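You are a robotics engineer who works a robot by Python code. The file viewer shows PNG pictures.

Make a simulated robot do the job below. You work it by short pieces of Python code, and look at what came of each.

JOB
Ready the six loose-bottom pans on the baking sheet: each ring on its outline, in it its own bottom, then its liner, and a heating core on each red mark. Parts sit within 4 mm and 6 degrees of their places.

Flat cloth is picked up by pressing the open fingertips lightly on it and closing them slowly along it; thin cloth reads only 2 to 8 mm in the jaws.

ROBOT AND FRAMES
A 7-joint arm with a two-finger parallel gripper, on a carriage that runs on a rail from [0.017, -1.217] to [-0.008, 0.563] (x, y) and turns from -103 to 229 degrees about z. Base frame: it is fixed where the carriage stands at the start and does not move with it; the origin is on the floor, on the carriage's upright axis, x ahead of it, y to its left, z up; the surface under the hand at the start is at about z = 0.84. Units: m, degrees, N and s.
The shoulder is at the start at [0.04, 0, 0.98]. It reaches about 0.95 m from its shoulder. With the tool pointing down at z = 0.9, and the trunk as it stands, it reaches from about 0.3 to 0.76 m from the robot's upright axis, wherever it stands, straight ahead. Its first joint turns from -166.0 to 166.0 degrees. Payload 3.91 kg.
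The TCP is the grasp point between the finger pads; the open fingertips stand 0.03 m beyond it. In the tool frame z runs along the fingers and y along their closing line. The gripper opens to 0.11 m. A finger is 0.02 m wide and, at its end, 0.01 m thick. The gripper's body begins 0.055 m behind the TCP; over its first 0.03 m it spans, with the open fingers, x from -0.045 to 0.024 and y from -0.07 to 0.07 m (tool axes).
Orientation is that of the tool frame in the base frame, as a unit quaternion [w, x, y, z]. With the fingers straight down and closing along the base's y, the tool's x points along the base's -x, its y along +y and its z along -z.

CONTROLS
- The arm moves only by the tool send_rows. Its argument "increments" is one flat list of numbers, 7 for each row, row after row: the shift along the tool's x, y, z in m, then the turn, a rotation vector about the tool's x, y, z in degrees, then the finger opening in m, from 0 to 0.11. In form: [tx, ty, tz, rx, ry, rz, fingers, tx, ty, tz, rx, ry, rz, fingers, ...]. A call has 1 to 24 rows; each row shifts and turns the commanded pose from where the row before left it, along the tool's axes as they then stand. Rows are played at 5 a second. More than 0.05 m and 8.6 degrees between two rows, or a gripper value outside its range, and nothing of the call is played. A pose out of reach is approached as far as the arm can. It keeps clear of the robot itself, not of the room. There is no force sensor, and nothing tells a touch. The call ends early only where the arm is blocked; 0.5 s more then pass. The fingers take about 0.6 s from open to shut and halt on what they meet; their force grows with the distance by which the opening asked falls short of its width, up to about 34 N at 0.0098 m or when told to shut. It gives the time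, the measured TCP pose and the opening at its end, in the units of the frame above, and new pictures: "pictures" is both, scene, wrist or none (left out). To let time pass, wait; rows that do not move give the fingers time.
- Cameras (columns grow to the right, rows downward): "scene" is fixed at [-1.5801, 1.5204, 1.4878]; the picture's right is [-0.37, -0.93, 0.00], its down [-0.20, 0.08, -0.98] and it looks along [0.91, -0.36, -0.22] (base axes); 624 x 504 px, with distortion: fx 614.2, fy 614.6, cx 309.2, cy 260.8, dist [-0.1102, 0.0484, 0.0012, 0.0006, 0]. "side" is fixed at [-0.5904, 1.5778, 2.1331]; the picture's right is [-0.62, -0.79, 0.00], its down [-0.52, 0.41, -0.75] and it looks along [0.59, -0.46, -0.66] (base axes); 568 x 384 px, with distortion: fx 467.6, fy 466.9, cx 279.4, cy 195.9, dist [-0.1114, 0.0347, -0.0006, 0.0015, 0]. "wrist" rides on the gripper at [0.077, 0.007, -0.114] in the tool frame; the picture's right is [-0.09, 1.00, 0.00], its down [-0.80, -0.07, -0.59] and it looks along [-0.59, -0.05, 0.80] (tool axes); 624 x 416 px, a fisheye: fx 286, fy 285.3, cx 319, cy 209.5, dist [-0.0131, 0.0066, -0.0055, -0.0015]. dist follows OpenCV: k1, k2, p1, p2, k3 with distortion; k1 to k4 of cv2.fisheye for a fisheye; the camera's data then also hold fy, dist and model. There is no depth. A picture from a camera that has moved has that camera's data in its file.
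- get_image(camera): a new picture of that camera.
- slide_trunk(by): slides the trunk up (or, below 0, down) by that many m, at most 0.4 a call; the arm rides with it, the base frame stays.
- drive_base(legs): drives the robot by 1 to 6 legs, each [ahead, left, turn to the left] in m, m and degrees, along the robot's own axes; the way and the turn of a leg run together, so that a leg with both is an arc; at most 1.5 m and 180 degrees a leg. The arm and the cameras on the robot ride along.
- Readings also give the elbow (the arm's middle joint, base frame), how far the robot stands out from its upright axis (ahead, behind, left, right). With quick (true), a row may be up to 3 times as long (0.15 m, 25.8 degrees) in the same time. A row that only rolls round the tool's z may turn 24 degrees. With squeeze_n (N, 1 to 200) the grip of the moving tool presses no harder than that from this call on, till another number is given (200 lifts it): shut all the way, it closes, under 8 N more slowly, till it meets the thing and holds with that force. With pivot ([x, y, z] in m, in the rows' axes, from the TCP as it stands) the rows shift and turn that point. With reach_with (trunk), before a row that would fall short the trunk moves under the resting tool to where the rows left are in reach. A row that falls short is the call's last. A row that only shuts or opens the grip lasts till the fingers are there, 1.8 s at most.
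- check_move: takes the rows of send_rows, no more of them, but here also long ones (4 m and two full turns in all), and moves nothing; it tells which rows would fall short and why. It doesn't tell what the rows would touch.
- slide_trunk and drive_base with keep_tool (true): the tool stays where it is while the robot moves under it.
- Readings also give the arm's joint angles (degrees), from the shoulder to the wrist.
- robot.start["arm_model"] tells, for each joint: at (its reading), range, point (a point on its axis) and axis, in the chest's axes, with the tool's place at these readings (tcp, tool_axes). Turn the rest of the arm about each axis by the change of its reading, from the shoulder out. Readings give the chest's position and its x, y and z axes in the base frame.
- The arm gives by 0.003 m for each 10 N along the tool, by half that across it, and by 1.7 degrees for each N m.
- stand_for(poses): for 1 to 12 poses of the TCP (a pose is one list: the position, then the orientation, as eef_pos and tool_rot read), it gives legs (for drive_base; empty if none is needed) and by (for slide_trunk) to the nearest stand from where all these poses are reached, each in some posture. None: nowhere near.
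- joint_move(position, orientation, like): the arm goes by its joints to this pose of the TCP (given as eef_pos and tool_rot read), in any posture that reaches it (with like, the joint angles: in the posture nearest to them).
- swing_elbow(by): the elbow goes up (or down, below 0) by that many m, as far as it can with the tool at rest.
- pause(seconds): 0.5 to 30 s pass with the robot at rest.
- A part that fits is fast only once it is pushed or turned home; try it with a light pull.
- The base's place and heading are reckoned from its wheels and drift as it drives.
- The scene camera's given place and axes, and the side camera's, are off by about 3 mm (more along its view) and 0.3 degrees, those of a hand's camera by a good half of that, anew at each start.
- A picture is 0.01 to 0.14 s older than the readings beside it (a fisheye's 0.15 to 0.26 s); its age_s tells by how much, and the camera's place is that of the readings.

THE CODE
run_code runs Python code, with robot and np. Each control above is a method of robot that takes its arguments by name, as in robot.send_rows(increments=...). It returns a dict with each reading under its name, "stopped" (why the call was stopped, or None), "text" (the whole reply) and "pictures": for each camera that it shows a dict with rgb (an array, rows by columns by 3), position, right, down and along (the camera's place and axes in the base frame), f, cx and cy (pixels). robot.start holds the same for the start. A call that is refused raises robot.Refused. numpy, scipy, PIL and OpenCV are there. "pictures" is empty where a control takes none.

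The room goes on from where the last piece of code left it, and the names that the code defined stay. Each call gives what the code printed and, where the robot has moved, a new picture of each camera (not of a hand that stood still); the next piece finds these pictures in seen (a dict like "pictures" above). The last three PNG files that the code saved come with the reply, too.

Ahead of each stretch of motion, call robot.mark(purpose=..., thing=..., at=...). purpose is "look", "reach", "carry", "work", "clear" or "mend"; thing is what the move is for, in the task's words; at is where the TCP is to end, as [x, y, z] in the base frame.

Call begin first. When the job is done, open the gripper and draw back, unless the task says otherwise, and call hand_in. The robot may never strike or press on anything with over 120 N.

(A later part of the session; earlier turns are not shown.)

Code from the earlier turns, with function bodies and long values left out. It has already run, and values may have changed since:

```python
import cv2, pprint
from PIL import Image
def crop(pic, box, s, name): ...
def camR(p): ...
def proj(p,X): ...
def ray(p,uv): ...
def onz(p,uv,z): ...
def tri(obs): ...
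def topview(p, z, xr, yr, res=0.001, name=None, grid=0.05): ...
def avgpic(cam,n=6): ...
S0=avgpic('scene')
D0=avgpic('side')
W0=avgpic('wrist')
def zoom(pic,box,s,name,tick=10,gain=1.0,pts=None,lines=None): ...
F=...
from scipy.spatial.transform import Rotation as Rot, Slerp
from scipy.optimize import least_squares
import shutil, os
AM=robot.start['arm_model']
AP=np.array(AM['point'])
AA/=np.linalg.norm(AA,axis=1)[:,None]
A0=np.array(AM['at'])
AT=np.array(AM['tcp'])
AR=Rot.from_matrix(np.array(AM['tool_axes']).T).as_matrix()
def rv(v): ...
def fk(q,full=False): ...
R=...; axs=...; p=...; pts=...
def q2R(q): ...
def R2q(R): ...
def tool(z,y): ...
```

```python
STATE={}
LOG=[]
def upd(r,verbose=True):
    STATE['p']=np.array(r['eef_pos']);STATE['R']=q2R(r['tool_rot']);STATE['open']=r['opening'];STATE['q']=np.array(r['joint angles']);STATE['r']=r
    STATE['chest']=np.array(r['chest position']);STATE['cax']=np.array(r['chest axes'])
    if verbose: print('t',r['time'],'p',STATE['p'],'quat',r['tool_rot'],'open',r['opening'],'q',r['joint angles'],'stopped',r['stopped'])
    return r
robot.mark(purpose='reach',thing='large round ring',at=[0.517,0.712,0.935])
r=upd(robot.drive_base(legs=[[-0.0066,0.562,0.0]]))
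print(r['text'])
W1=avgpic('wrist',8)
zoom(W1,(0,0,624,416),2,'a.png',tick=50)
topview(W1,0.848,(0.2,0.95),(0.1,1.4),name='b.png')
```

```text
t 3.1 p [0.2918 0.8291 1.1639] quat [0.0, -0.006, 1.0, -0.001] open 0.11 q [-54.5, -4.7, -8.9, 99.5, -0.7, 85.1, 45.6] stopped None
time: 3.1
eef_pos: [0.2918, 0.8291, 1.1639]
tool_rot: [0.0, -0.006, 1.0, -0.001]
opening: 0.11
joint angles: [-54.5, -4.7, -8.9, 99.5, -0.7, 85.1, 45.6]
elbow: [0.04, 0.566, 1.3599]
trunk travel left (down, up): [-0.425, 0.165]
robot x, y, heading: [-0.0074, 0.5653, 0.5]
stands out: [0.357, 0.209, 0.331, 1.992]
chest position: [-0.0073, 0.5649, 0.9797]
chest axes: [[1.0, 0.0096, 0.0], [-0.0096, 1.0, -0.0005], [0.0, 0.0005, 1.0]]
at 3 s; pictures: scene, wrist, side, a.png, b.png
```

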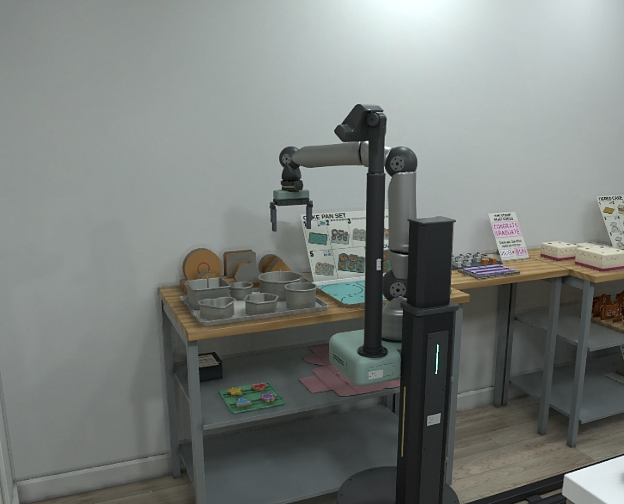

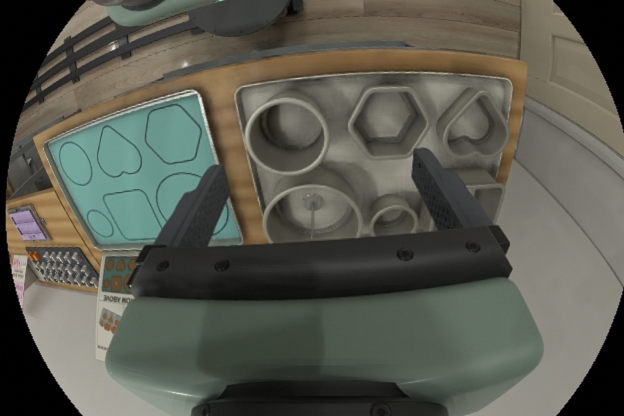

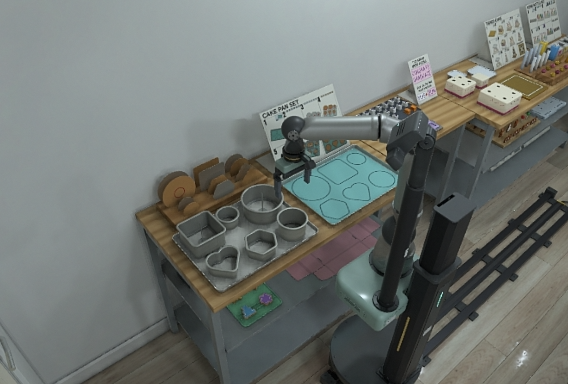

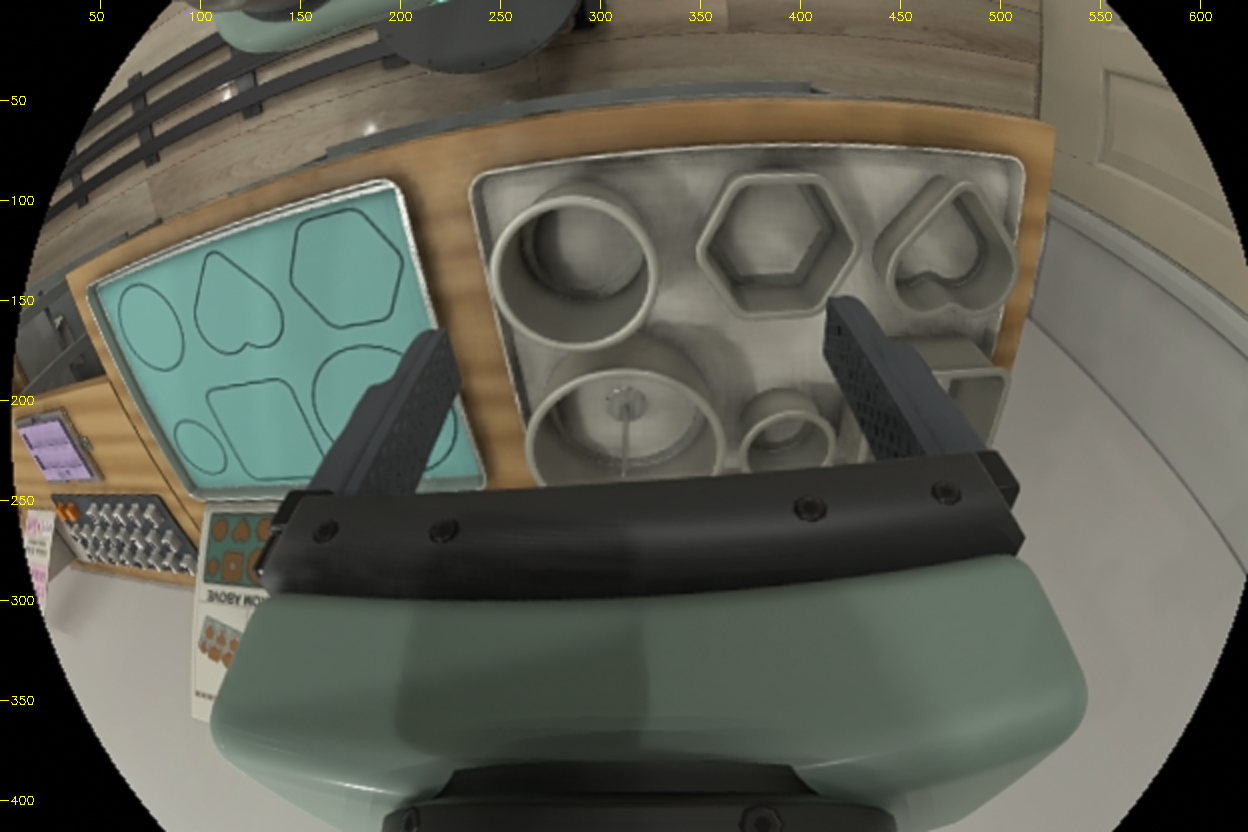

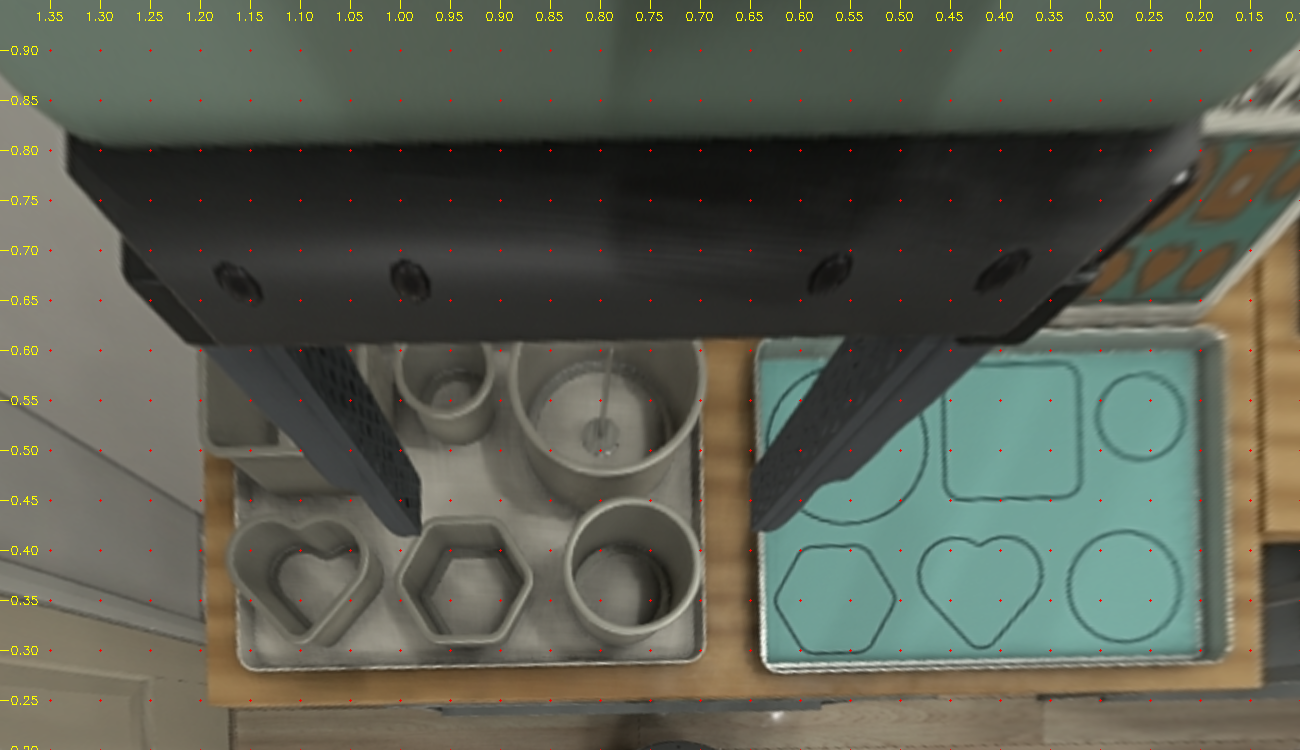

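```python
zoom(W1,(235,75,435,185),6,'a.png',gain=1.3)
zoom(W1,(255,160,455,250),6,'b.png',gain=1.3)
zoom(W1,(340,70,520,200),7,'c.png',gain=1.3)
```

```text
at 3 s; pictures: a.png, b.png, c.png
```

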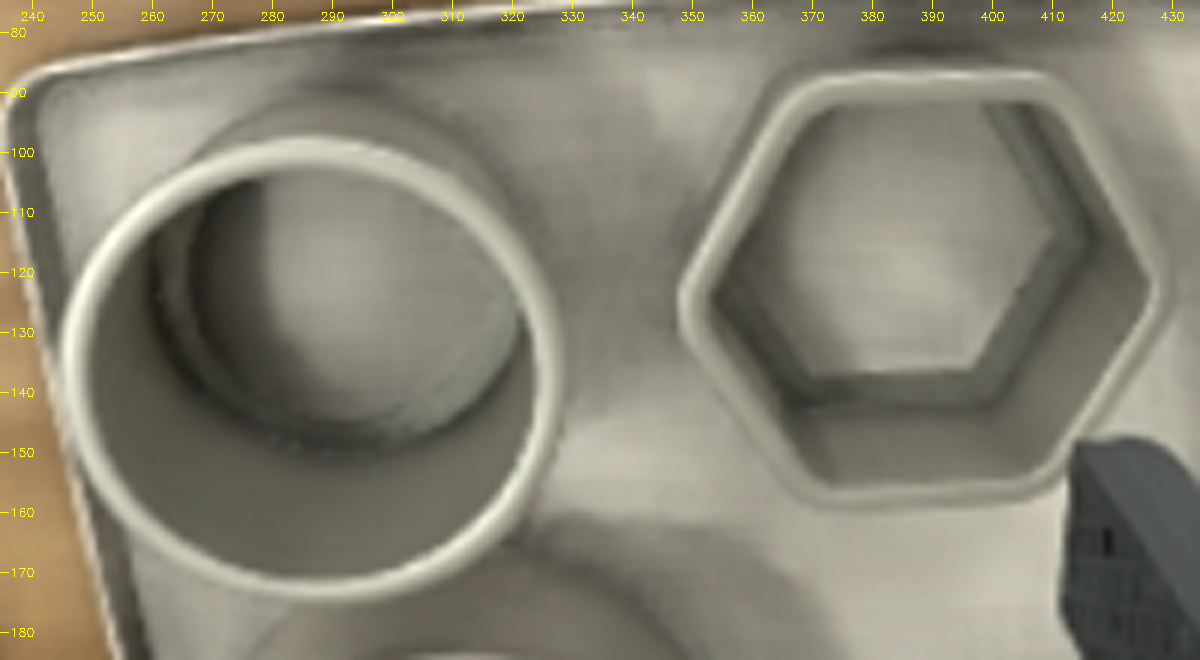

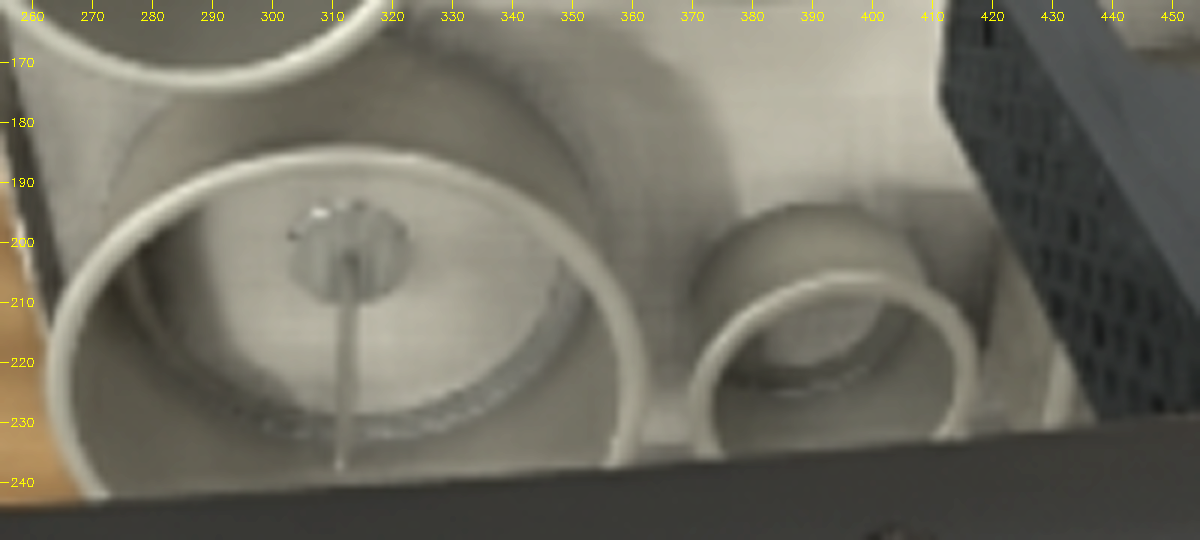

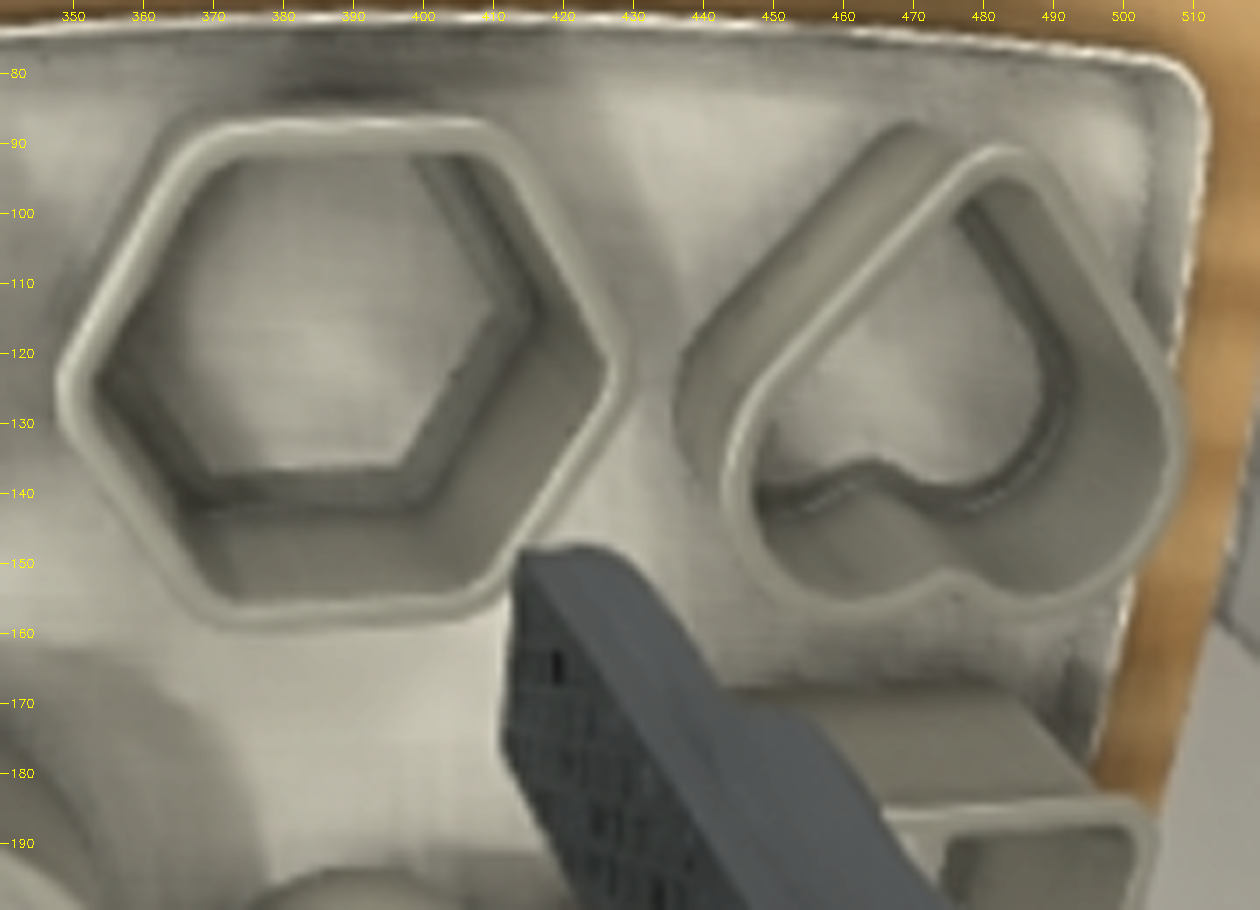

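```python
from scipy.ndimage import map_coordinates, gaussian_filter, gaussian_filter1d
def shape2d(kind,par,off=0.0):
    # returns points, outward normals in part frame (x away from robot)
    if kind=='circ':
        a=np.linspace(0,2*np.pi,72,endpoint=False); n=np.stack([np.cos(a),np.sin(a)],1); return n*(par[0]+off),n
    if kind in('sq','hex'):
        N=4 if kind=='sq' else 6; ap,rc=par; Pp=[];Nn=[]
        for k in range(N):
            a=2*np.pi*k/N; n=np.array([np.cos(a),np.sin(a)]);t=np.array([-n[1],n[0]]); h=(ap-rc)*np.tan(np.pi/N)
            for s in np.linspace(-1,1,15 if N==4 else 9): Pp.append(n*(ap+off)+t*h*s);Nn.append(n)
            c=n*(ap-rc)+t*h
            for s in (0.25,0.5,0.75):
                b=a+s*2*np.pi/N; m=np.array([np.cos(b),np.sin(b)]);Pp.append(c+m*(rc+off));Nn.append(m)
        return np.array(Pp),np.array(Nn)
    if kind=='heart':
        rl,yl,xt,rt=par  # lobes at (0,+-yl), tip circle at (-xt,0)
        d=np.hypot(xt,yl); a0=np.arctan2(yl,xt); an=a0+np.pi/2+np.arcsin((rl-rt)/d)
        Pp=[];Nn=[]
        ab=-np.arcsin(min(0.99,yl/(rl+off)))+0.08
        for b in np.linspace(ab,an,22): m=np.array([np.cos(b),np.sin(b)]);Pp.append(np.array([0,yl])+m*(rl+off));Nn.append(m)
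        m=np.array([np.cos(an),np.sin(an)]);A=np.array([0,yl])+m*(rl+off);B=np.array([-xt,0])+m*(rt+off)
        for s in np.linspace(0,1,12)[1:]: Pp.append(A+(B-A)*s);Nn.append(m)
        for b in np.linspace(an,np.pi,4)[1:]-0.05: m=np.array([np.cos(b),np.sin(b)]);Pp.append(np.array([-xt,0])+m*(rt+off));Nn.append(m)
        Pp=np.array(Pp);Nn=np.array(Nn)
        return np.vstack([Pp,Pp[::-1]*[1,-1]]),np.vstack([Nn,Nn[::-1]*[1,-1]])
def place(P2,x,y,z,yaw):
    c,s=np.cos(yaw),np.sin(yaw); return np.stack([x+c*P2[:,0]-s*P2[:,1],y+s*P2[:,0]+c*P2[:,1],np.full(len(P2),z)],1)
def gray(p):
    if 'g' not in p: p['g']=gaussian_filter(p['rgb'].astype(np.float32).mean(2),0.5)
    return p['g']
def findedge(p,X,Xo,mode,w=4,img=None,thr=3):
    # X: 3D curve pts (ordered), Xo: pts displaced outward. mode: 'dark','bright','up','down','abs'
    uv=proj(p,X); t=np.gradient(uv,axis=0); t/=np.linalg.norm(t,axis=1)[:,None]+1e-12
    n=np.stack([t[:,1],-t[:,0]],1); sg=np.sign(((proj(p,Xo)-uv)*n).sum(1)); n*=sg[:,None]
    g=gray(p) if img is None else img; s=np.arange(-w-3,w+3.01,0.25)
    pr=np.mean([map_coordinates(g,[(uv[:,None]+n[:,None]*s[None,:,None]+t[:,None]*k)[...,i] for i in (1,0)],order=1,mode='nearest') for k in(-1,0,1)],0)
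    if mode in('dark','bright'):
        f=gaussian_filter1d(pr,3.5,axis=1,order=2)*40*(1 if mode=='dark' else -1)
    else:
        f=gaussian_filter1d(pr,2,axis=1,order=1)*4; f={'up':f,'down':-f,'abs':abs(f)}[mode]
    f2=f.copy();f2[:,abs(s)>w]=-1e9; k=f2.argmax(1); i=np.arange(len(k))
    a,b,c=f[i,k-1],f[i,k],f[i,k+1]; dd=0.5*(a-c)/(a-2*b+c-1e-9)
    ok=(b>thr)&(b>=a)&(b>=c)&(uv[:,0]>5)&(uv[:,1]>5)&(uv[:,0]<g.shape[1]-5)&(uv[:,1]<g.shape[0]-5)
    return uv+n*(s[k]+0.25*np.clip(dd,-1,1))[:,None],n,ok,b
def tealmask(p):
    im=p['rgb'].astype(int); m=((im[...,1]-im[...,0])>14)&(im[...,1]>125)
    m=cv2.morphologyEx(m.astype(np.uint8),cv2.MORPH_CLOSE,np.ones((7,7),np.uint8)); return cv2.erode(m,np.ones((3,3),np.uint8))>0
def inmask(m,uv):
    u=np.clip(np.round(uv[:,0]).astype(int),0,m.shape[1]-1);v=np.clip(np.round(uv[:,1]).astype(int),0,m.shape[0]-1);return m[v,u]
KIND={'large':'circ','square':'sq','small':'circ','hex':'hex','heart':'heart','medium':'circ'}
OUT={'large':[0.507,0.553,0,0.080],'square':[0.519,0.387,0.014,0.068,0.014],'small':[0.533,0.259,0,0.043],'hex':[0.351,0.565,0.014,0.054,0.012],'heart':[0.376,0.42,0.014,0.037,0.025,0.062,0.012],'medium':[0.363,0.275,0,0.056]}
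def fitoutline(p,name,v0,z,ws=(5,3,2)):
    v=np.array(v0,float);m=tealmask(p)
    def cur(v,off=0): return place(shape2d(KIND[name],v[3:],off)[0],v[0],v[1],z,v[2])
    for w in ws:
        e,n,ok,b=findedge(p,cur(v),cur(v,0.001),'dark',w); ok&=inmask(m,e)
        if ok.sum()<12: return None,0,0
        s=least_squares(lambda u:np.r_[((proj(p,cur(u))-e)*n).sum(1)[ok],(u-v0)*1.0],v,loss='soft_l1',f_scale=0.3,x_scale=0.001); v=s.x
    return v,ok.sum(),np.sqrt(np.mean(s.fun**2))
for nm in OUT:
    v,n,e=fitoutline(W1,nm,OUT[nm],0.848); print(nm,'W1',v,n,round(e,2))
    v0=np.array(OUT[nm]);v0[1]-=0.014
    v,n,e=fitoutline(W0,nm,v0,0.848); print(nm,'W0',v,n,round(e,2))
    v0[0]+=0.004
    v,n,e=fitoutline(D0,nm,v0,0.848,(3,2)); print(nm,'D0',v,n,round(e,2))
```

```text
large W1 [0.5059 0.5537 0.0027 0.0793] 41 0.1
large W0 [ 0.5037  0.5369 -0.0009  0.0787] 39 0.05
large D0 [0.5114 0.5406 0.1037 0.0805] 64 0.13
square W1 [0.5191 0.3889 0.0197 0.0674 0.0183] 63 0.15
square W0 [0.5169 0.3728 0.0207 0.0669 0.0179] 55 0.16
square D0 [0.5237 0.3739 0.0181 0.068  0.0206] 72 0.1
small W1 [ 0.5334  0.2599 -0.0411  0.0423] 72 0.07
small W0 [0.5312 0.2447 0.03   0.0424] 72 0.12
small D0 [0.5376 0.2435 0.0039 0.0422] 72 0.08
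hex W1 [0.3508 0.5655 0.0214 0.0536 0.0191] 72 0.1
hex W0 [0.3494 0.5484 0.019  0.0533 0.0193] 72 0.07
hex D0 [0.3541 0.5529 0.0202 0.0544 0.0265] 72 0.07
heart W1 [0.3761 0.4203 0.0196 0.0367 0.0243 0.0555 0.0177] 72 0.06
code8:18: RuntimeWarning: invalid value encountered in arcsin
  d=np.hypot(xt,yl); a0=np.arctan2(yl,xt); an=a0+np.pi/2+np.arcsin((rl-rt)/d)
heart W0 [0.3747 0.4042 0.0187 0.0365 0.0242 0.0561 0.0173] 72 0.08
heart D0 [0.3792 0.4062 0.0145 0.0371 0.0243 0.0538 0.0193] 72 0.09
medium W1 [ 0.3636  0.2762 -0.0333  0.0551] 72 0.08
medium W0 [ 0.362   0.2609 -0.0388  0.055 ] 72 0.12
medium D0 [ 0.3657  0.2605 -0.0139  0.0556] 72 0.09
at 3 s; pictures: none, as the robot has not moved
```

```python
def wp(p,R=None,g=None,v=1.0,b=0.04): return dict(p=np.array(p,float),R=R,g=g,v=v,b=b)
def slerp(R0,R1,t): return R0@rv(Rot.from_matrix(R0.T@R1).as_rotvec()*t)
def plan(wps,p0=None,R0=None,g0=None,acc=0.4,VL=0.047,WL=8.2):
    p0=STATE['p'] if p0 is None else p0;R0=STATE['R'] if R0 is None else R0;g0=STATE.get('g',STATE['open']) if g0 is None else g0
    K=[dict(p=p0,R=R0,g=g0,v=1,b=0)]
    for w in wps:
        w=dict(w); 
        if w['R'] is None: w['R']=K[-1]['R']
        if w['g'] is None: w['g']=K[-1]['g']
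        K.append(w)
    def mix(a,b,t): return dict(p=a['p']+(b['p']-a['p'])*t,R=slerp(a['R'],b['R'],t),g=a['g']+(b['g']-a['g'])*t)
    def L(a,b): return max(np.linalg.norm(a['p']-b['p']),np.degrees(Rot.from_matrix(a['R'].T@b['R']).magnitude())/WL*VL,1e-6)
    D=[];V=[];n=len(K)
    fo=[0]*n;fi=[0]*n
    for i in range(1,n-1):
        fi[i]=min(K[i]['b']/L(K[i-1],K[i]),0.5 if i>1 else 0.9);fo[i]=min(K[i]['b']/L(K[i],K[i+1]),0.5 if i<n-2 else 0.9)
    for i in range(n-1):
        m=max(4,int(L(K[i],K[i+1])/0.004))
        for t in np.linspace(fo[i],1-fi[i+1],m,endpoint=False): D.append(mix(K[i],K[i+1],t));V.append(K[i+1]['v'])
        if i<n-2 and fi[i+1]>0:
            a=mix(K[i],K[i+1],1-fi[i+1]);c=mix(K[i+1],K[i+2],fo[i+1])
            for t in np.linspace(0,1,16,endpoint=False): D.append(mix(mix(a,K[i+1],t),mix(K[i+1],c,t),t));V.append(K[i+1]['v']*(1-t)+K[i+2]['v']*t)
    D.append(K[-1]);V.append(K[-1]['v'])
    ds=np.array([max(L(D[i],D[i+1])/VL,1e-6) for i in range(len(D)-1)]);V=np.array(V,float);V[0]=min(V[0],0.15);V[-1]=min(V[-1],0.08)
    for i in range(len(ds)): V[i+1]=min(V[i+1],np.sqrt(V[i]**2+2*acc*ds[i]))
    for i in range(len(ds)-1,-1,-1): V[i]=min(V[i],np.sqrt(V[i+1]**2+2*acc*ds[i]))
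    T=np.r_[0,np.cumsum(2*ds/(V[:-1]+V[1:]))];N=max(1,int(np.ceil(T[-1]-0.02)))
    out=[]
    for t in np.linspace(0,T[-1],N+1)[1:]:
        i=min(np.searchsorted(T,t)-1,len(ds)-1); out.append(mix(D[i],D[i+1],min(1,(t-T[i])/(T[i+1]-T[i]))))
    return [K[0]]+out
def torows(path):
    rows=[]
    for a,b in zip(path[:-1],path[1:]):
        rows.append(list(a['R'].T@(b['p']-a['p']))+list(np.degrees(Rot.from_matrix(a['R'].T@b['R']).as_rotvec()))+[float(np.clip(b['g'],0,0.11))])
    return rows
def flat(rows): return [round(float(x),6) for r in rows for x in r]
def send(path,verbose=True,**kw):
    rows=torows(path); k=int(np.ceil(len(rows)/24)); m=int(np.ceil(len(rows)/k))
    for i in range(0,len(rows),m):
        r=robot.send_rows(increments=flat(rows[i:i+m]),**kw); upd(r,False); e=path[min(i+m,len(rows))]
        STATE['g']=e['g'];STATE['cp']=e['p'];STATE['cR']=e['R']
        if r['stopped']: print('STOPPED',r['stopped'],r['text']); break
    if verbose: print('rows',len(rows),'t',r['time'],'p',STATE['p'],'err mm',np.round((STATE['p']-e['p'])*1000,1),'deg',np.round(np.degrees(Rot.from_matrix(STATE['R']@e['R'].T).as_rotvec()),2),'open',r['opening'],'q',r['joint angles'])
    return r
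def go(wps,acc=0.4,**kw): return send(plan(wps,acc=acc),**kw)
def chk(wps):
    rows=torows(plan(wps)); 
    if len(rows)>24:
        pth=plan(wps); idx=np.unique(np.round(np.linspace(0,len(pth)-1,25)).astype(int)); rows=torows([pth[i] for i in idx])
    return robot.check_move(increments=flat(rows))['text']
def grip(g,n=1,**kw):
    r=robot.send_rows(increments=[0,0,0,0,0,0,g]*n,**kw);upd(r,False);STATE['g']=g;print('grip',g,'->',r['opening'],'t',r['time'],'p',STATE['p'],r['stopped']);return r
def Rz(d): return rv(np.array([0,0,np.radians(d)]))
DOWN=tool([0,0,-1],[0,1,0])
PICS={'W1':W1}
def snap(name,n=8):
    p=avgpic('wrist',n);p['tp']=STATE['p'].copy();p['tR']=STATE['R'].copy();p['open']=STATE['open'];PICS[name]=p;return p
W1['tp']=STATE['p'].copy();W1['tR']=STATE['R'].copy()
w=[wp([0.515,0.722,0.995],Rz(1)@DOWN,0.04)]
print(chk(w))
robot.mark(purpose='reach',thing='large round ring',at=[0.515,0.722,0.935])
go(w)
W2=snap('W2');zoom(W2,(0,0,624,300),2,'a.png',tick=50)
```

```text
every row is in reach
rows 9 t 5.8 p [0.5133 0.7201 0.9952] err mm [-1.7 -1.9  0.2] deg [-0.    0.23 -0.2 ] open 0.0403 q [-32.9, 21.3, -19.8, 95.8, 7.9, 64.6, 10.7]
at 6 s; pictures: scene, wrist, side, a.png
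```

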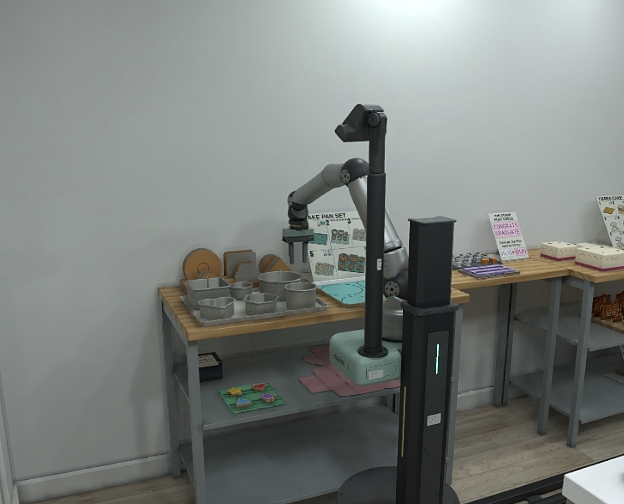

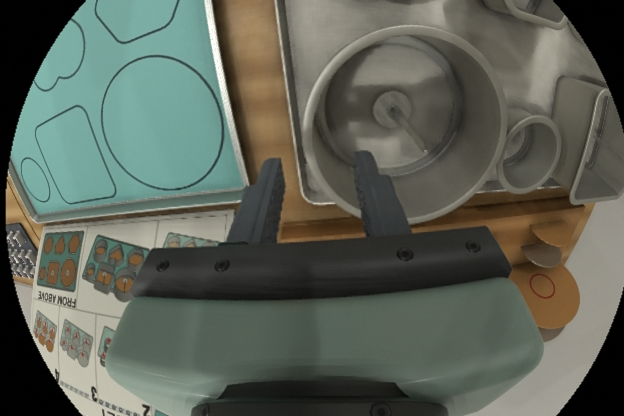

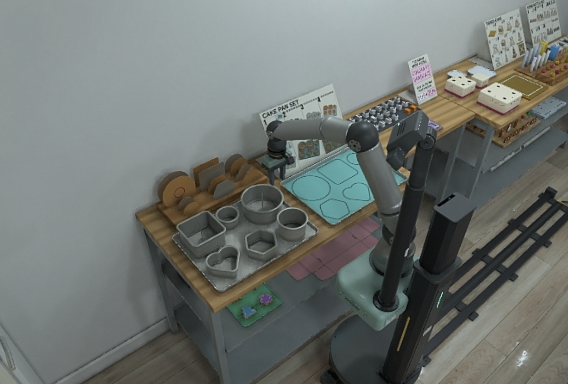

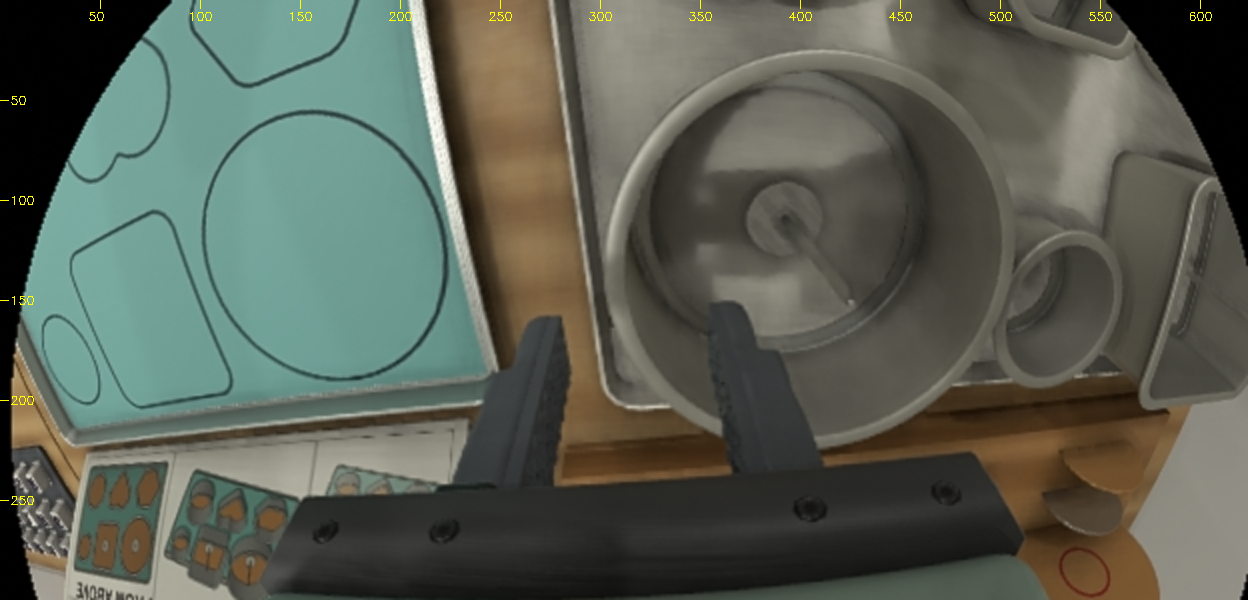

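```python
for k,p in PICS.items():
    print(k,p['tR'].T@(p['position']-p['tp']),'\n',camR(p)@p['tR'])
def fingerpts(p):
    o=p['open']/2; T=[[sx*0.01,sy*o,z] for sx in(1,-1) for sy in (1,-1) for z in (0.03,0.02,0.01,0.0,-0.02)]+[[0.01,sy*(o+0.01),0.03] for sy in(1,-1)]
    return p['tp']+np.array(T)@p['tR'].T
zoom(W2,(220,135,420,250),6,'a.png',gain=2.2,pts=proj(W2,fingerpts(W2)))
zoom(W2,(295,15,520,230),5,'b.png',gain=1.4)
zoom(W2,(20,205,240,345),5,'c.png',gain=1.2)
```

```text
W1 [ 0.0773  0.0061 -0.1146] 
 [[-0.0887  0.9961 -0.0017]
 [-0.801  -0.0723 -0.5943]
 [-0.5921 -0.0514  0.8042]]
W2 [ 0.0765  0.0058 -0.1146] 
 [[-0.0896  0.996  -0.0001]
 [-0.8009 -0.0721 -0.5944]
 [-0.592  -0.0531  0.8042]]
at 6 s; pictures: a.png, b.png, c.png
```

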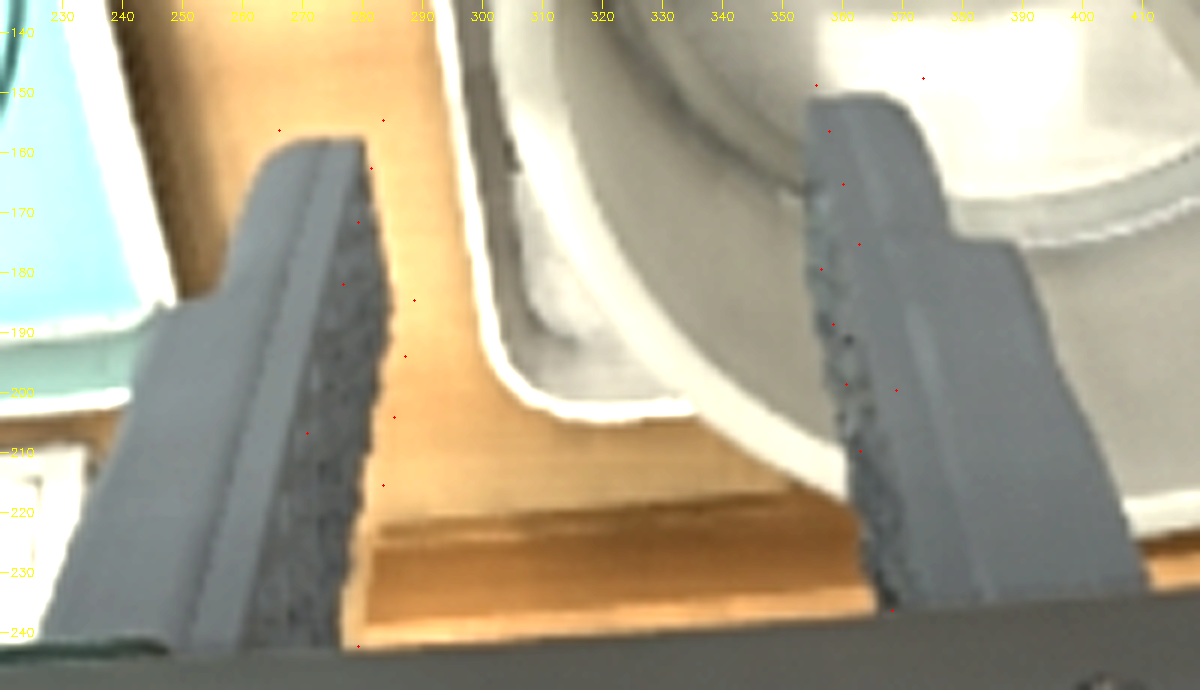

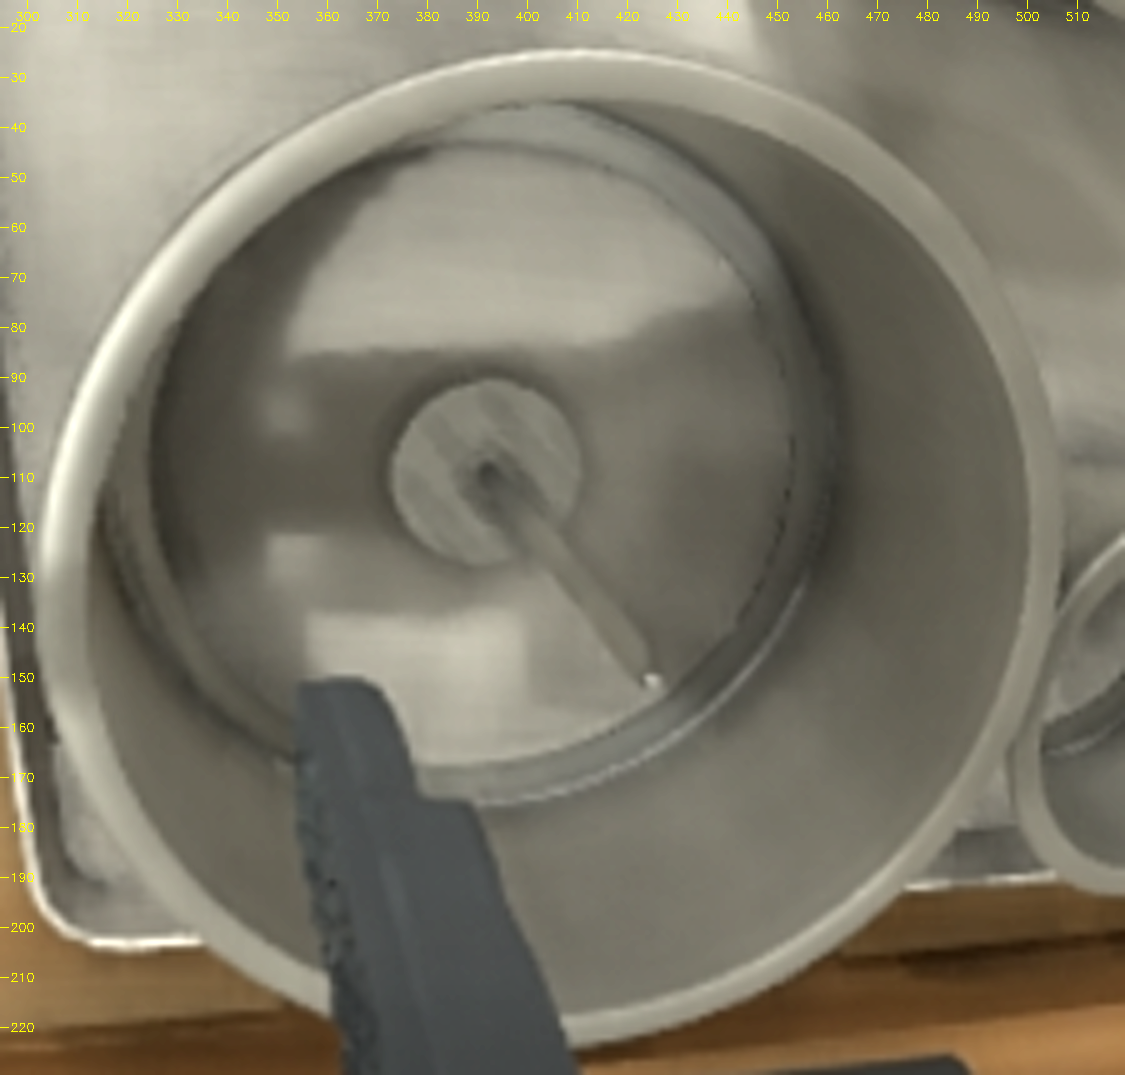

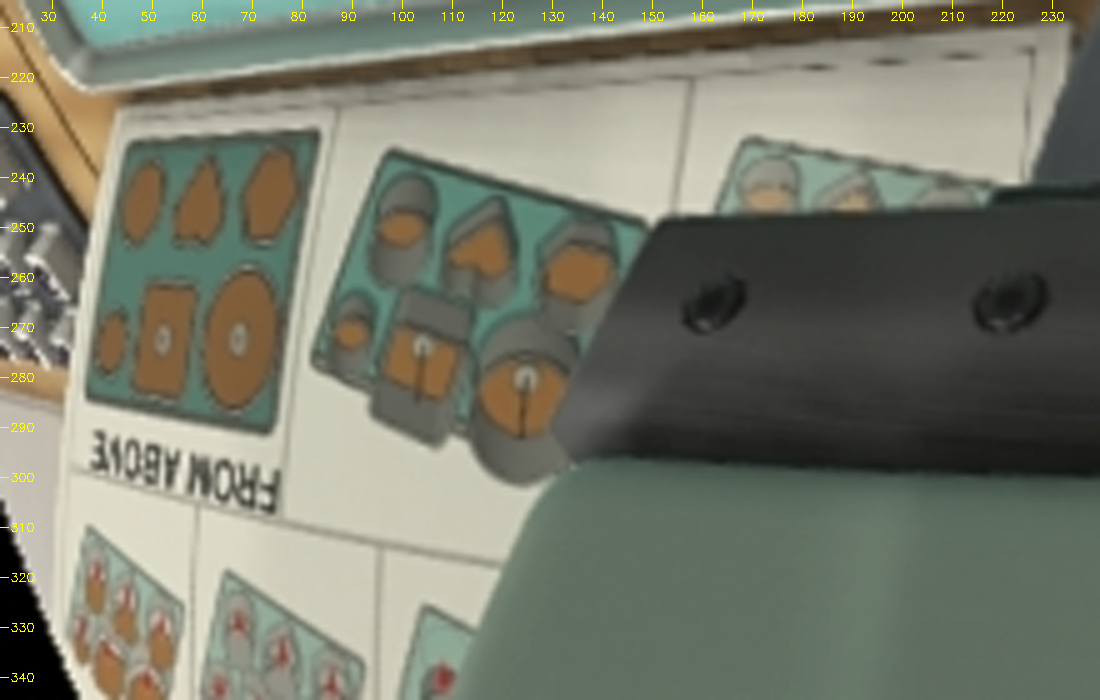

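```python
M_t=np.array([0.0769,0.0062,-0.1144]); 
M_R=Rot.from_matrix([camR(p)@p['tR'] for p in PICS.values()]).mean().as_matrix()  # rows: cam axes in tool frame
CAL=np.zeros(6)
def toolpose(p):
    R=camR(p).T@M_R; return p['position']-R@M_t,R
def fix(p,cal=None,dp=None):
    cal=CAL if cal is None else cal
    if '_tp' not in p: p['_tp']=toolpose(p); gray(p)
    t,R=p['_tp']
    if dp is None: dp=p.get('dp')
    if dp is not None: t=t+dp[:3]; R=rv(dp[3:])@R
    q=dict(p); q['position']=t+R@(M_t+cal[:3]); C=(R@rv(cal[3:])@M_R.T).T; q['right'],q['down'],q['along']=C; q['t']=t;q['R']=R
    return q
FING=[('W2',[0.01,-0.0201,0.03],(280.3,157.6)),('W2',[0.01,0.0201,0.03],(354.0,150.6)),('W1',[0.01,0.055,0.03],(413.6,147.8))]
ZM=0.848
for nm in OUT: OUT[nm]=fitoutline(W1,nm,OUT[nm],0.848)[0]; 
for nm in('large','small','medium'): OUT[nm][2]=0
def outcurve(nm,v,z,off=0): return place(shape2d(KIND[nm],v[3:],off)[0],v[0],v[1],z,v[2])
def BA(names,ws=(6,3,2),sp=0.0004,sr=0.0008):
    global CAL,ZM
    keys=list(OUT); ln=np.cumsum([0]+[len(OUT[k]) for k in keys])
    def unpack(x): return x[:6],x[6],{k:x[7+ln[i]:7+ln[i+1]] for i,k in enumerate(keys)},x[7+ln[-1]:].reshape(-1,6)
    x=np.r_[CAL,ZM,np.concatenate([OUT[k] for k in keys]),np.concatenate([PICS[n].get('dp',np.zeros(6)) for n in names])]
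    masks={n:tealmask(PICS[n]) for n in names}
    for w in ws:
        cal,z,O,dp=unpack(x); obs=[]
        for i,n in enumerate(names):
            q=fix(PICS[n],cal,dp[i])
            for k in keys:
                if k in PICS[n].get('skip',()): continue
                e,nn,ok,b=findedge(q,outcurve(k,O[k],z),outcurve(k,O[k],z,0.001),'dark',w,thr=6); ok&=inmask(masks[n],e)
                if ok.sum()>8: obs.append((i,k,e,nn,ok))
        def res(x):
            cal,z,O,dp=unpack(x); Q=[fix(PICS[n],cal,dp[i]) for i,n in enumerate(names)]; C={k:outcurve(k,O[k],z) for k in keys}
            r=[((proj(Q[i],C[k])-e)*nn).sum(1)[ok]/0.3 for i,k,e,nn,ok in obs]
            for n,T,uv in FING:
                q=fix(PICS[n],cal); r.append((proj(q,q['t']+q['R']@np.array(T))-uv)/0.7)
            r+= [cal[:3]/0.002,cal[3:]/0.003,dp[:,:3].ravel()/sp,dp[:,3:].ravel()/sr,np.array([O[k][2] for k in('large','small','medium')])*100]
            return np.concatenate(r)
        s=least_squares(res,x,loss='soft_l1',f_scale=2,x_scale=0.001,max_nfev=15); x=s.x
    CAL,ZM,O,dp=unpack(x); OUT.update(O)
    for i,n in enumerate(names): PICS[n]['dp']=dp[i].copy()
    sd=np.sqrt(np.diag(np.linalg.pinv(s.jac.T@s.jac)))
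    print('cal mm',CAL[:3]*1e3,'deg',np.degrees(CAL[3:]),'sd',sd[:3]*1e3,'ZM',round(ZM,4),round(sd[6],4),'rms',np.sqrt(np.mean(s.fun**2))*0.3)
    for k in keys: print(k,OUT[k],[(names[i],int(ok.sum())) for i,kk,e,nn,ok in obs if kk==k])
    print(np.round(np.c_[dp[:,:3]*1e3,np.degrees(dp[:,3:])],2))
BA(['W1','W2'])
```

```text
cal mm [0.6314 1.9779 1.3011] deg [-0.38   -0.0588  1.6955] sd [0.5896 0.4999 1.0532] ZM 0.8371 0.0016 rms 0.15643002781633428
large [ 0.5032  0.5424 -0.0002  0.0809] [('W1', 40), ('W2', 72)]
square [ 0.511   0.3748 -0.0124  0.0684  0.0185] [('W1', 63), ('W2', 72)]
small [ 0.5212  0.2442 -0.0001  0.0429] [('W1', 72), ('W2', 72)]
hex [ 0.3453  0.5591 -0.0107  0.0546  0.019 ] [('W1', 72), ('W2', 30)]
heart [ 0.3666  0.4111 -0.0117  0.0373  0.0245  0.0568  0.0179] [('W1', 72), ('W2', 37)]
medium [ 0.3492  0.2659 -0.0001  0.0558] [('W1', 72)]
[[ 0.04 -1.51  0.63 -0.04 -0.02 -0.  ]
 [-0.04  1.51 -0.63  0.08  0.01 -0.03]]
at 6 s; pictures: none, as the robot has not moved
```

```python
print(STATE['r']['text'])
O1={'large':[0.5059,0.5537,0,0.0793],'square':[0.5191,0.3889,0.0197,0.0674,0.0183],'small':[0.5334,0.2599,0,0.0423],'hex':[0.3508,0.5655,0.0214,0.0536,0.0191],'heart':[0.3761,0.4203,0.0196,0.0367,0.0243,0.0555,0.0177],'medium':[0.3636,0.2762,0,0.0551]}
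for z in (0.84,0.848):
  for nm in ['large','square','small','hex']:
    for p,n in((W1,'W1'),(W2,'W2')):
        v,k,e=fitoutline(p,nm,O1[nm],z,(12,6,3,2)); print(z,nm,n,v,k,round(e,2))
a=topview(W1,0.845,(0.25,0.7),(0.15,1.2),grid=0);b=topview(W2,0.845,(0.25,0.7),(0.15,1.2),grid=0)
Image.fromarray(np.vstack([a,b,(a//2+b//2)])).save('a.png')
```

```text
time: 5.8
eef_pos: [0.5133, 0.7201, 0.9952]
tool_rot: [-0.002, -0.007, 1.0, 0.0]
opening: 0.0403
joint angles: [-32.9, 21.3, -19.8, 95.8, 7.9, 64.6, 10.7]
elbow: [0.1842, 0.6496, 1.3235]
joints allow a turn about the tool's z of: [200.0, -200.0]
trunk travel left (down, up): [-0.425, 0.165]
robot x, y, heading: [-0.008, 0.5616, 0.4]
stands out: [0.572, 0.209, 0.28, 1.991]
chest position: [-0.0083, 0.564, 0.9781]
chest axes: [[1.0, 0.0095, 0.0001], [-0.0095, 1.0, 0.0], [-0.0001, 0.0, 1.0]]
0.84 large W1 [0.5113 0.5485 0.0021 0.0807] 41 0.1
0.84 large W2 [ 0.5094  0.5386 -0.0253  0.0812] 72 0.18
0.84 square W1 [0.5247 0.3807 0.0197 0.0686 0.0187] 63 0.15
0.84 square W2 [0.5227 0.3696 0.0192 0.069  0.0182] 72 0.16
0.84 small W1 [ 0.5393  0.2492 -0.0321  0.0431] 72 0.07
0.84 small W2 None 0 0
0.84 hex W1 [0.3533 0.5605 0.0214 0.0546 0.0194] 72 0.1
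0.84 hex W2 [0.3504 0.5507 0.0191 0.0551 0.0193] 29 0.06
0.848 large W1 [0.5059 0.5537 0.0021 0.0793] 41 0.1
0.848 large W2 [ 0.5072  0.5441 -0.0227  0.0788] 72 0.18
0.848 square W1 [0.5191 0.3889 0.0197 0.0674 0.0183] 63 0.15
0.848 square W2 [0.5201 0.3801 0.0192 0.0669 0.0177] 72 0.16
0.848 small W1 [ 0.5334  0.2599 -0.0353  0.0423] 72 0.07
0.848 small W2 [0.5343 0.2512 0.0164 0.0423] 72 0.09
0.848 hex W1 [0.3508 0.5655 0.0214 0.0536 0.0191] 72 0.1
0.848 hex W2 [0.3529 0.5558 0.0189 0.0535 0.0186] 29 0.04
at 6 s; pictures: a.png
```

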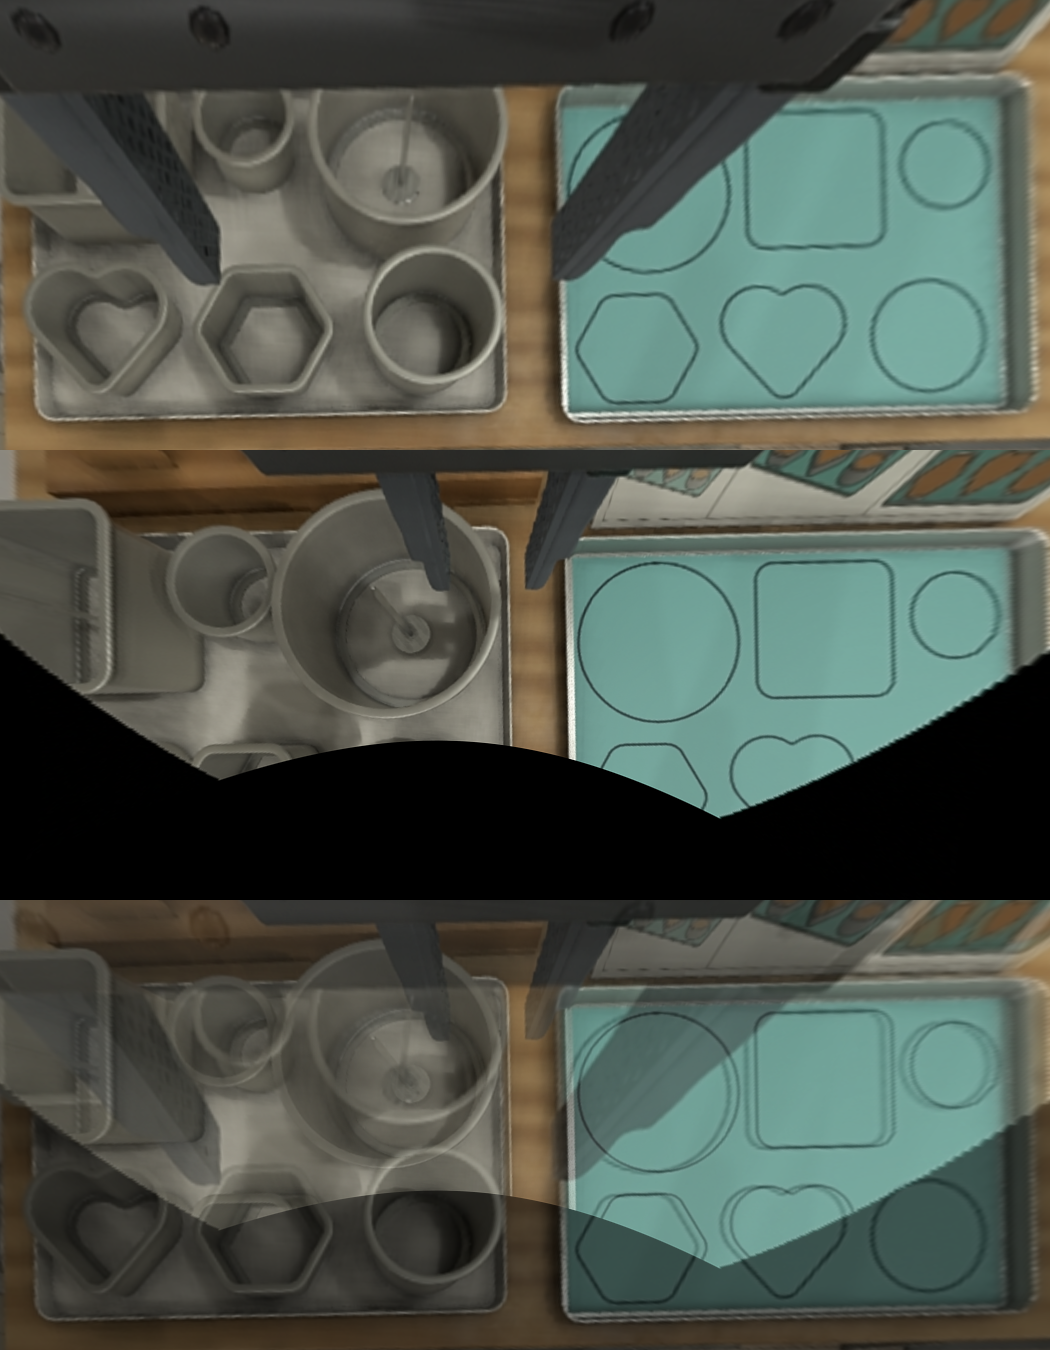

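```python
r=robot.get_image(camera='wrist'); print({k:v for k,v in r.items() if k!='pictures'}); print(r['pictures']['wrist']['age_s'],W2['age_s'],W1['age_s'],r['pictures']['wrist']['position'],W2['position'])
W2b=avgpic('wrist',8)
for p in (W2,W2b,seen['wrist'] if 'wrist' in seen else W2b):
    print(fitoutline(p,'large',O1['large'],0.848,(12,6,3,2)))
print(W1['sd'],W2['sd'],W2b['sd'])
```

```text
{'stopped': None, 'text': 'taken', 'taken': ''}
0.256 0.256 0.247 [0.4372 0.7248 1.1101] [0.4372 0.7248 1.1101]
(array([ 0.5072,  0.5441, -0.0227,  0.0788]), np.int64(72), np.float64(0.18268781984590476))
(array([ 0.5072,  0.5441, -0.0216,  0.0788]), np.int64(72), np.float64(0.18270610753019145))
(array([ 0.5072,  0.5441, -0.0233,  0.0788]), np.int64(72), np.float64(0.18161285823091627))
5.2890735 4.7462506 5.111068
at 6 s; pictures: none, as the robot has not moved
```

```python
r=upd(robot.pause(seconds=0.5)); print(r['text'])
W2c=snap('W2c'); print(W2c['position'],W2c['along'],W2['along'])
print(fitoutline(W2c,'large',O1['large'],0.848,(12,6,3,2)))
print(fitoutline(W2c,'small',O1['small'],0.848,(12,6,3,2)))
```

```text
t 6.3 p [0.5133 0.72   0.9952] quat [-0.003, -0.007, 1.0, 0.0] open 0.0403 q [-32.9, 21.3, -19.8, 95.8, 7.9, 64.6, 10.7] stopped None
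time: 6.3
eef_pos: [0.5133, 0.72, 0.9952]
tool_rot: [-0.003, -0.007, 1.0, 0.0]
opening: 0.0403
joint angles: [-32.9, 21.3, -19.8, 95.8, 7.9, 64.6, 10.7]
elbow: [0.1842, 0.6496, 1.3235]
trunk travel left (down, up): [-0.425, 0.165]
robot x, y, heading: [-0.008, 0.5616, 0.4]
stands out: [0.572, 0.209, 0.28, 1.991]
chest position: [-0.0082, 0.564, 0.9781]
chest axes: [[1.0, 0.0095, 0.0], [-0.0095, 1.0, 0.0], [0.0, 0.0, 1.0]]
[0.4373 0.7248 1.1101] [ 0.5892 -0.0449 -0.8067] [ 0.5895 -0.0449 -0.8065]
(array([0.5081, 0.5437, 0.037 , 0.0788]), np.int64(72), np.float64(0.18371169935342244))
(array([0.5351, 0.2508, 0.0069, 0.0423]), np.int64(72), np.float64(0.09378569768813205))
at 6 s; pictures: scene, wrist, side
```

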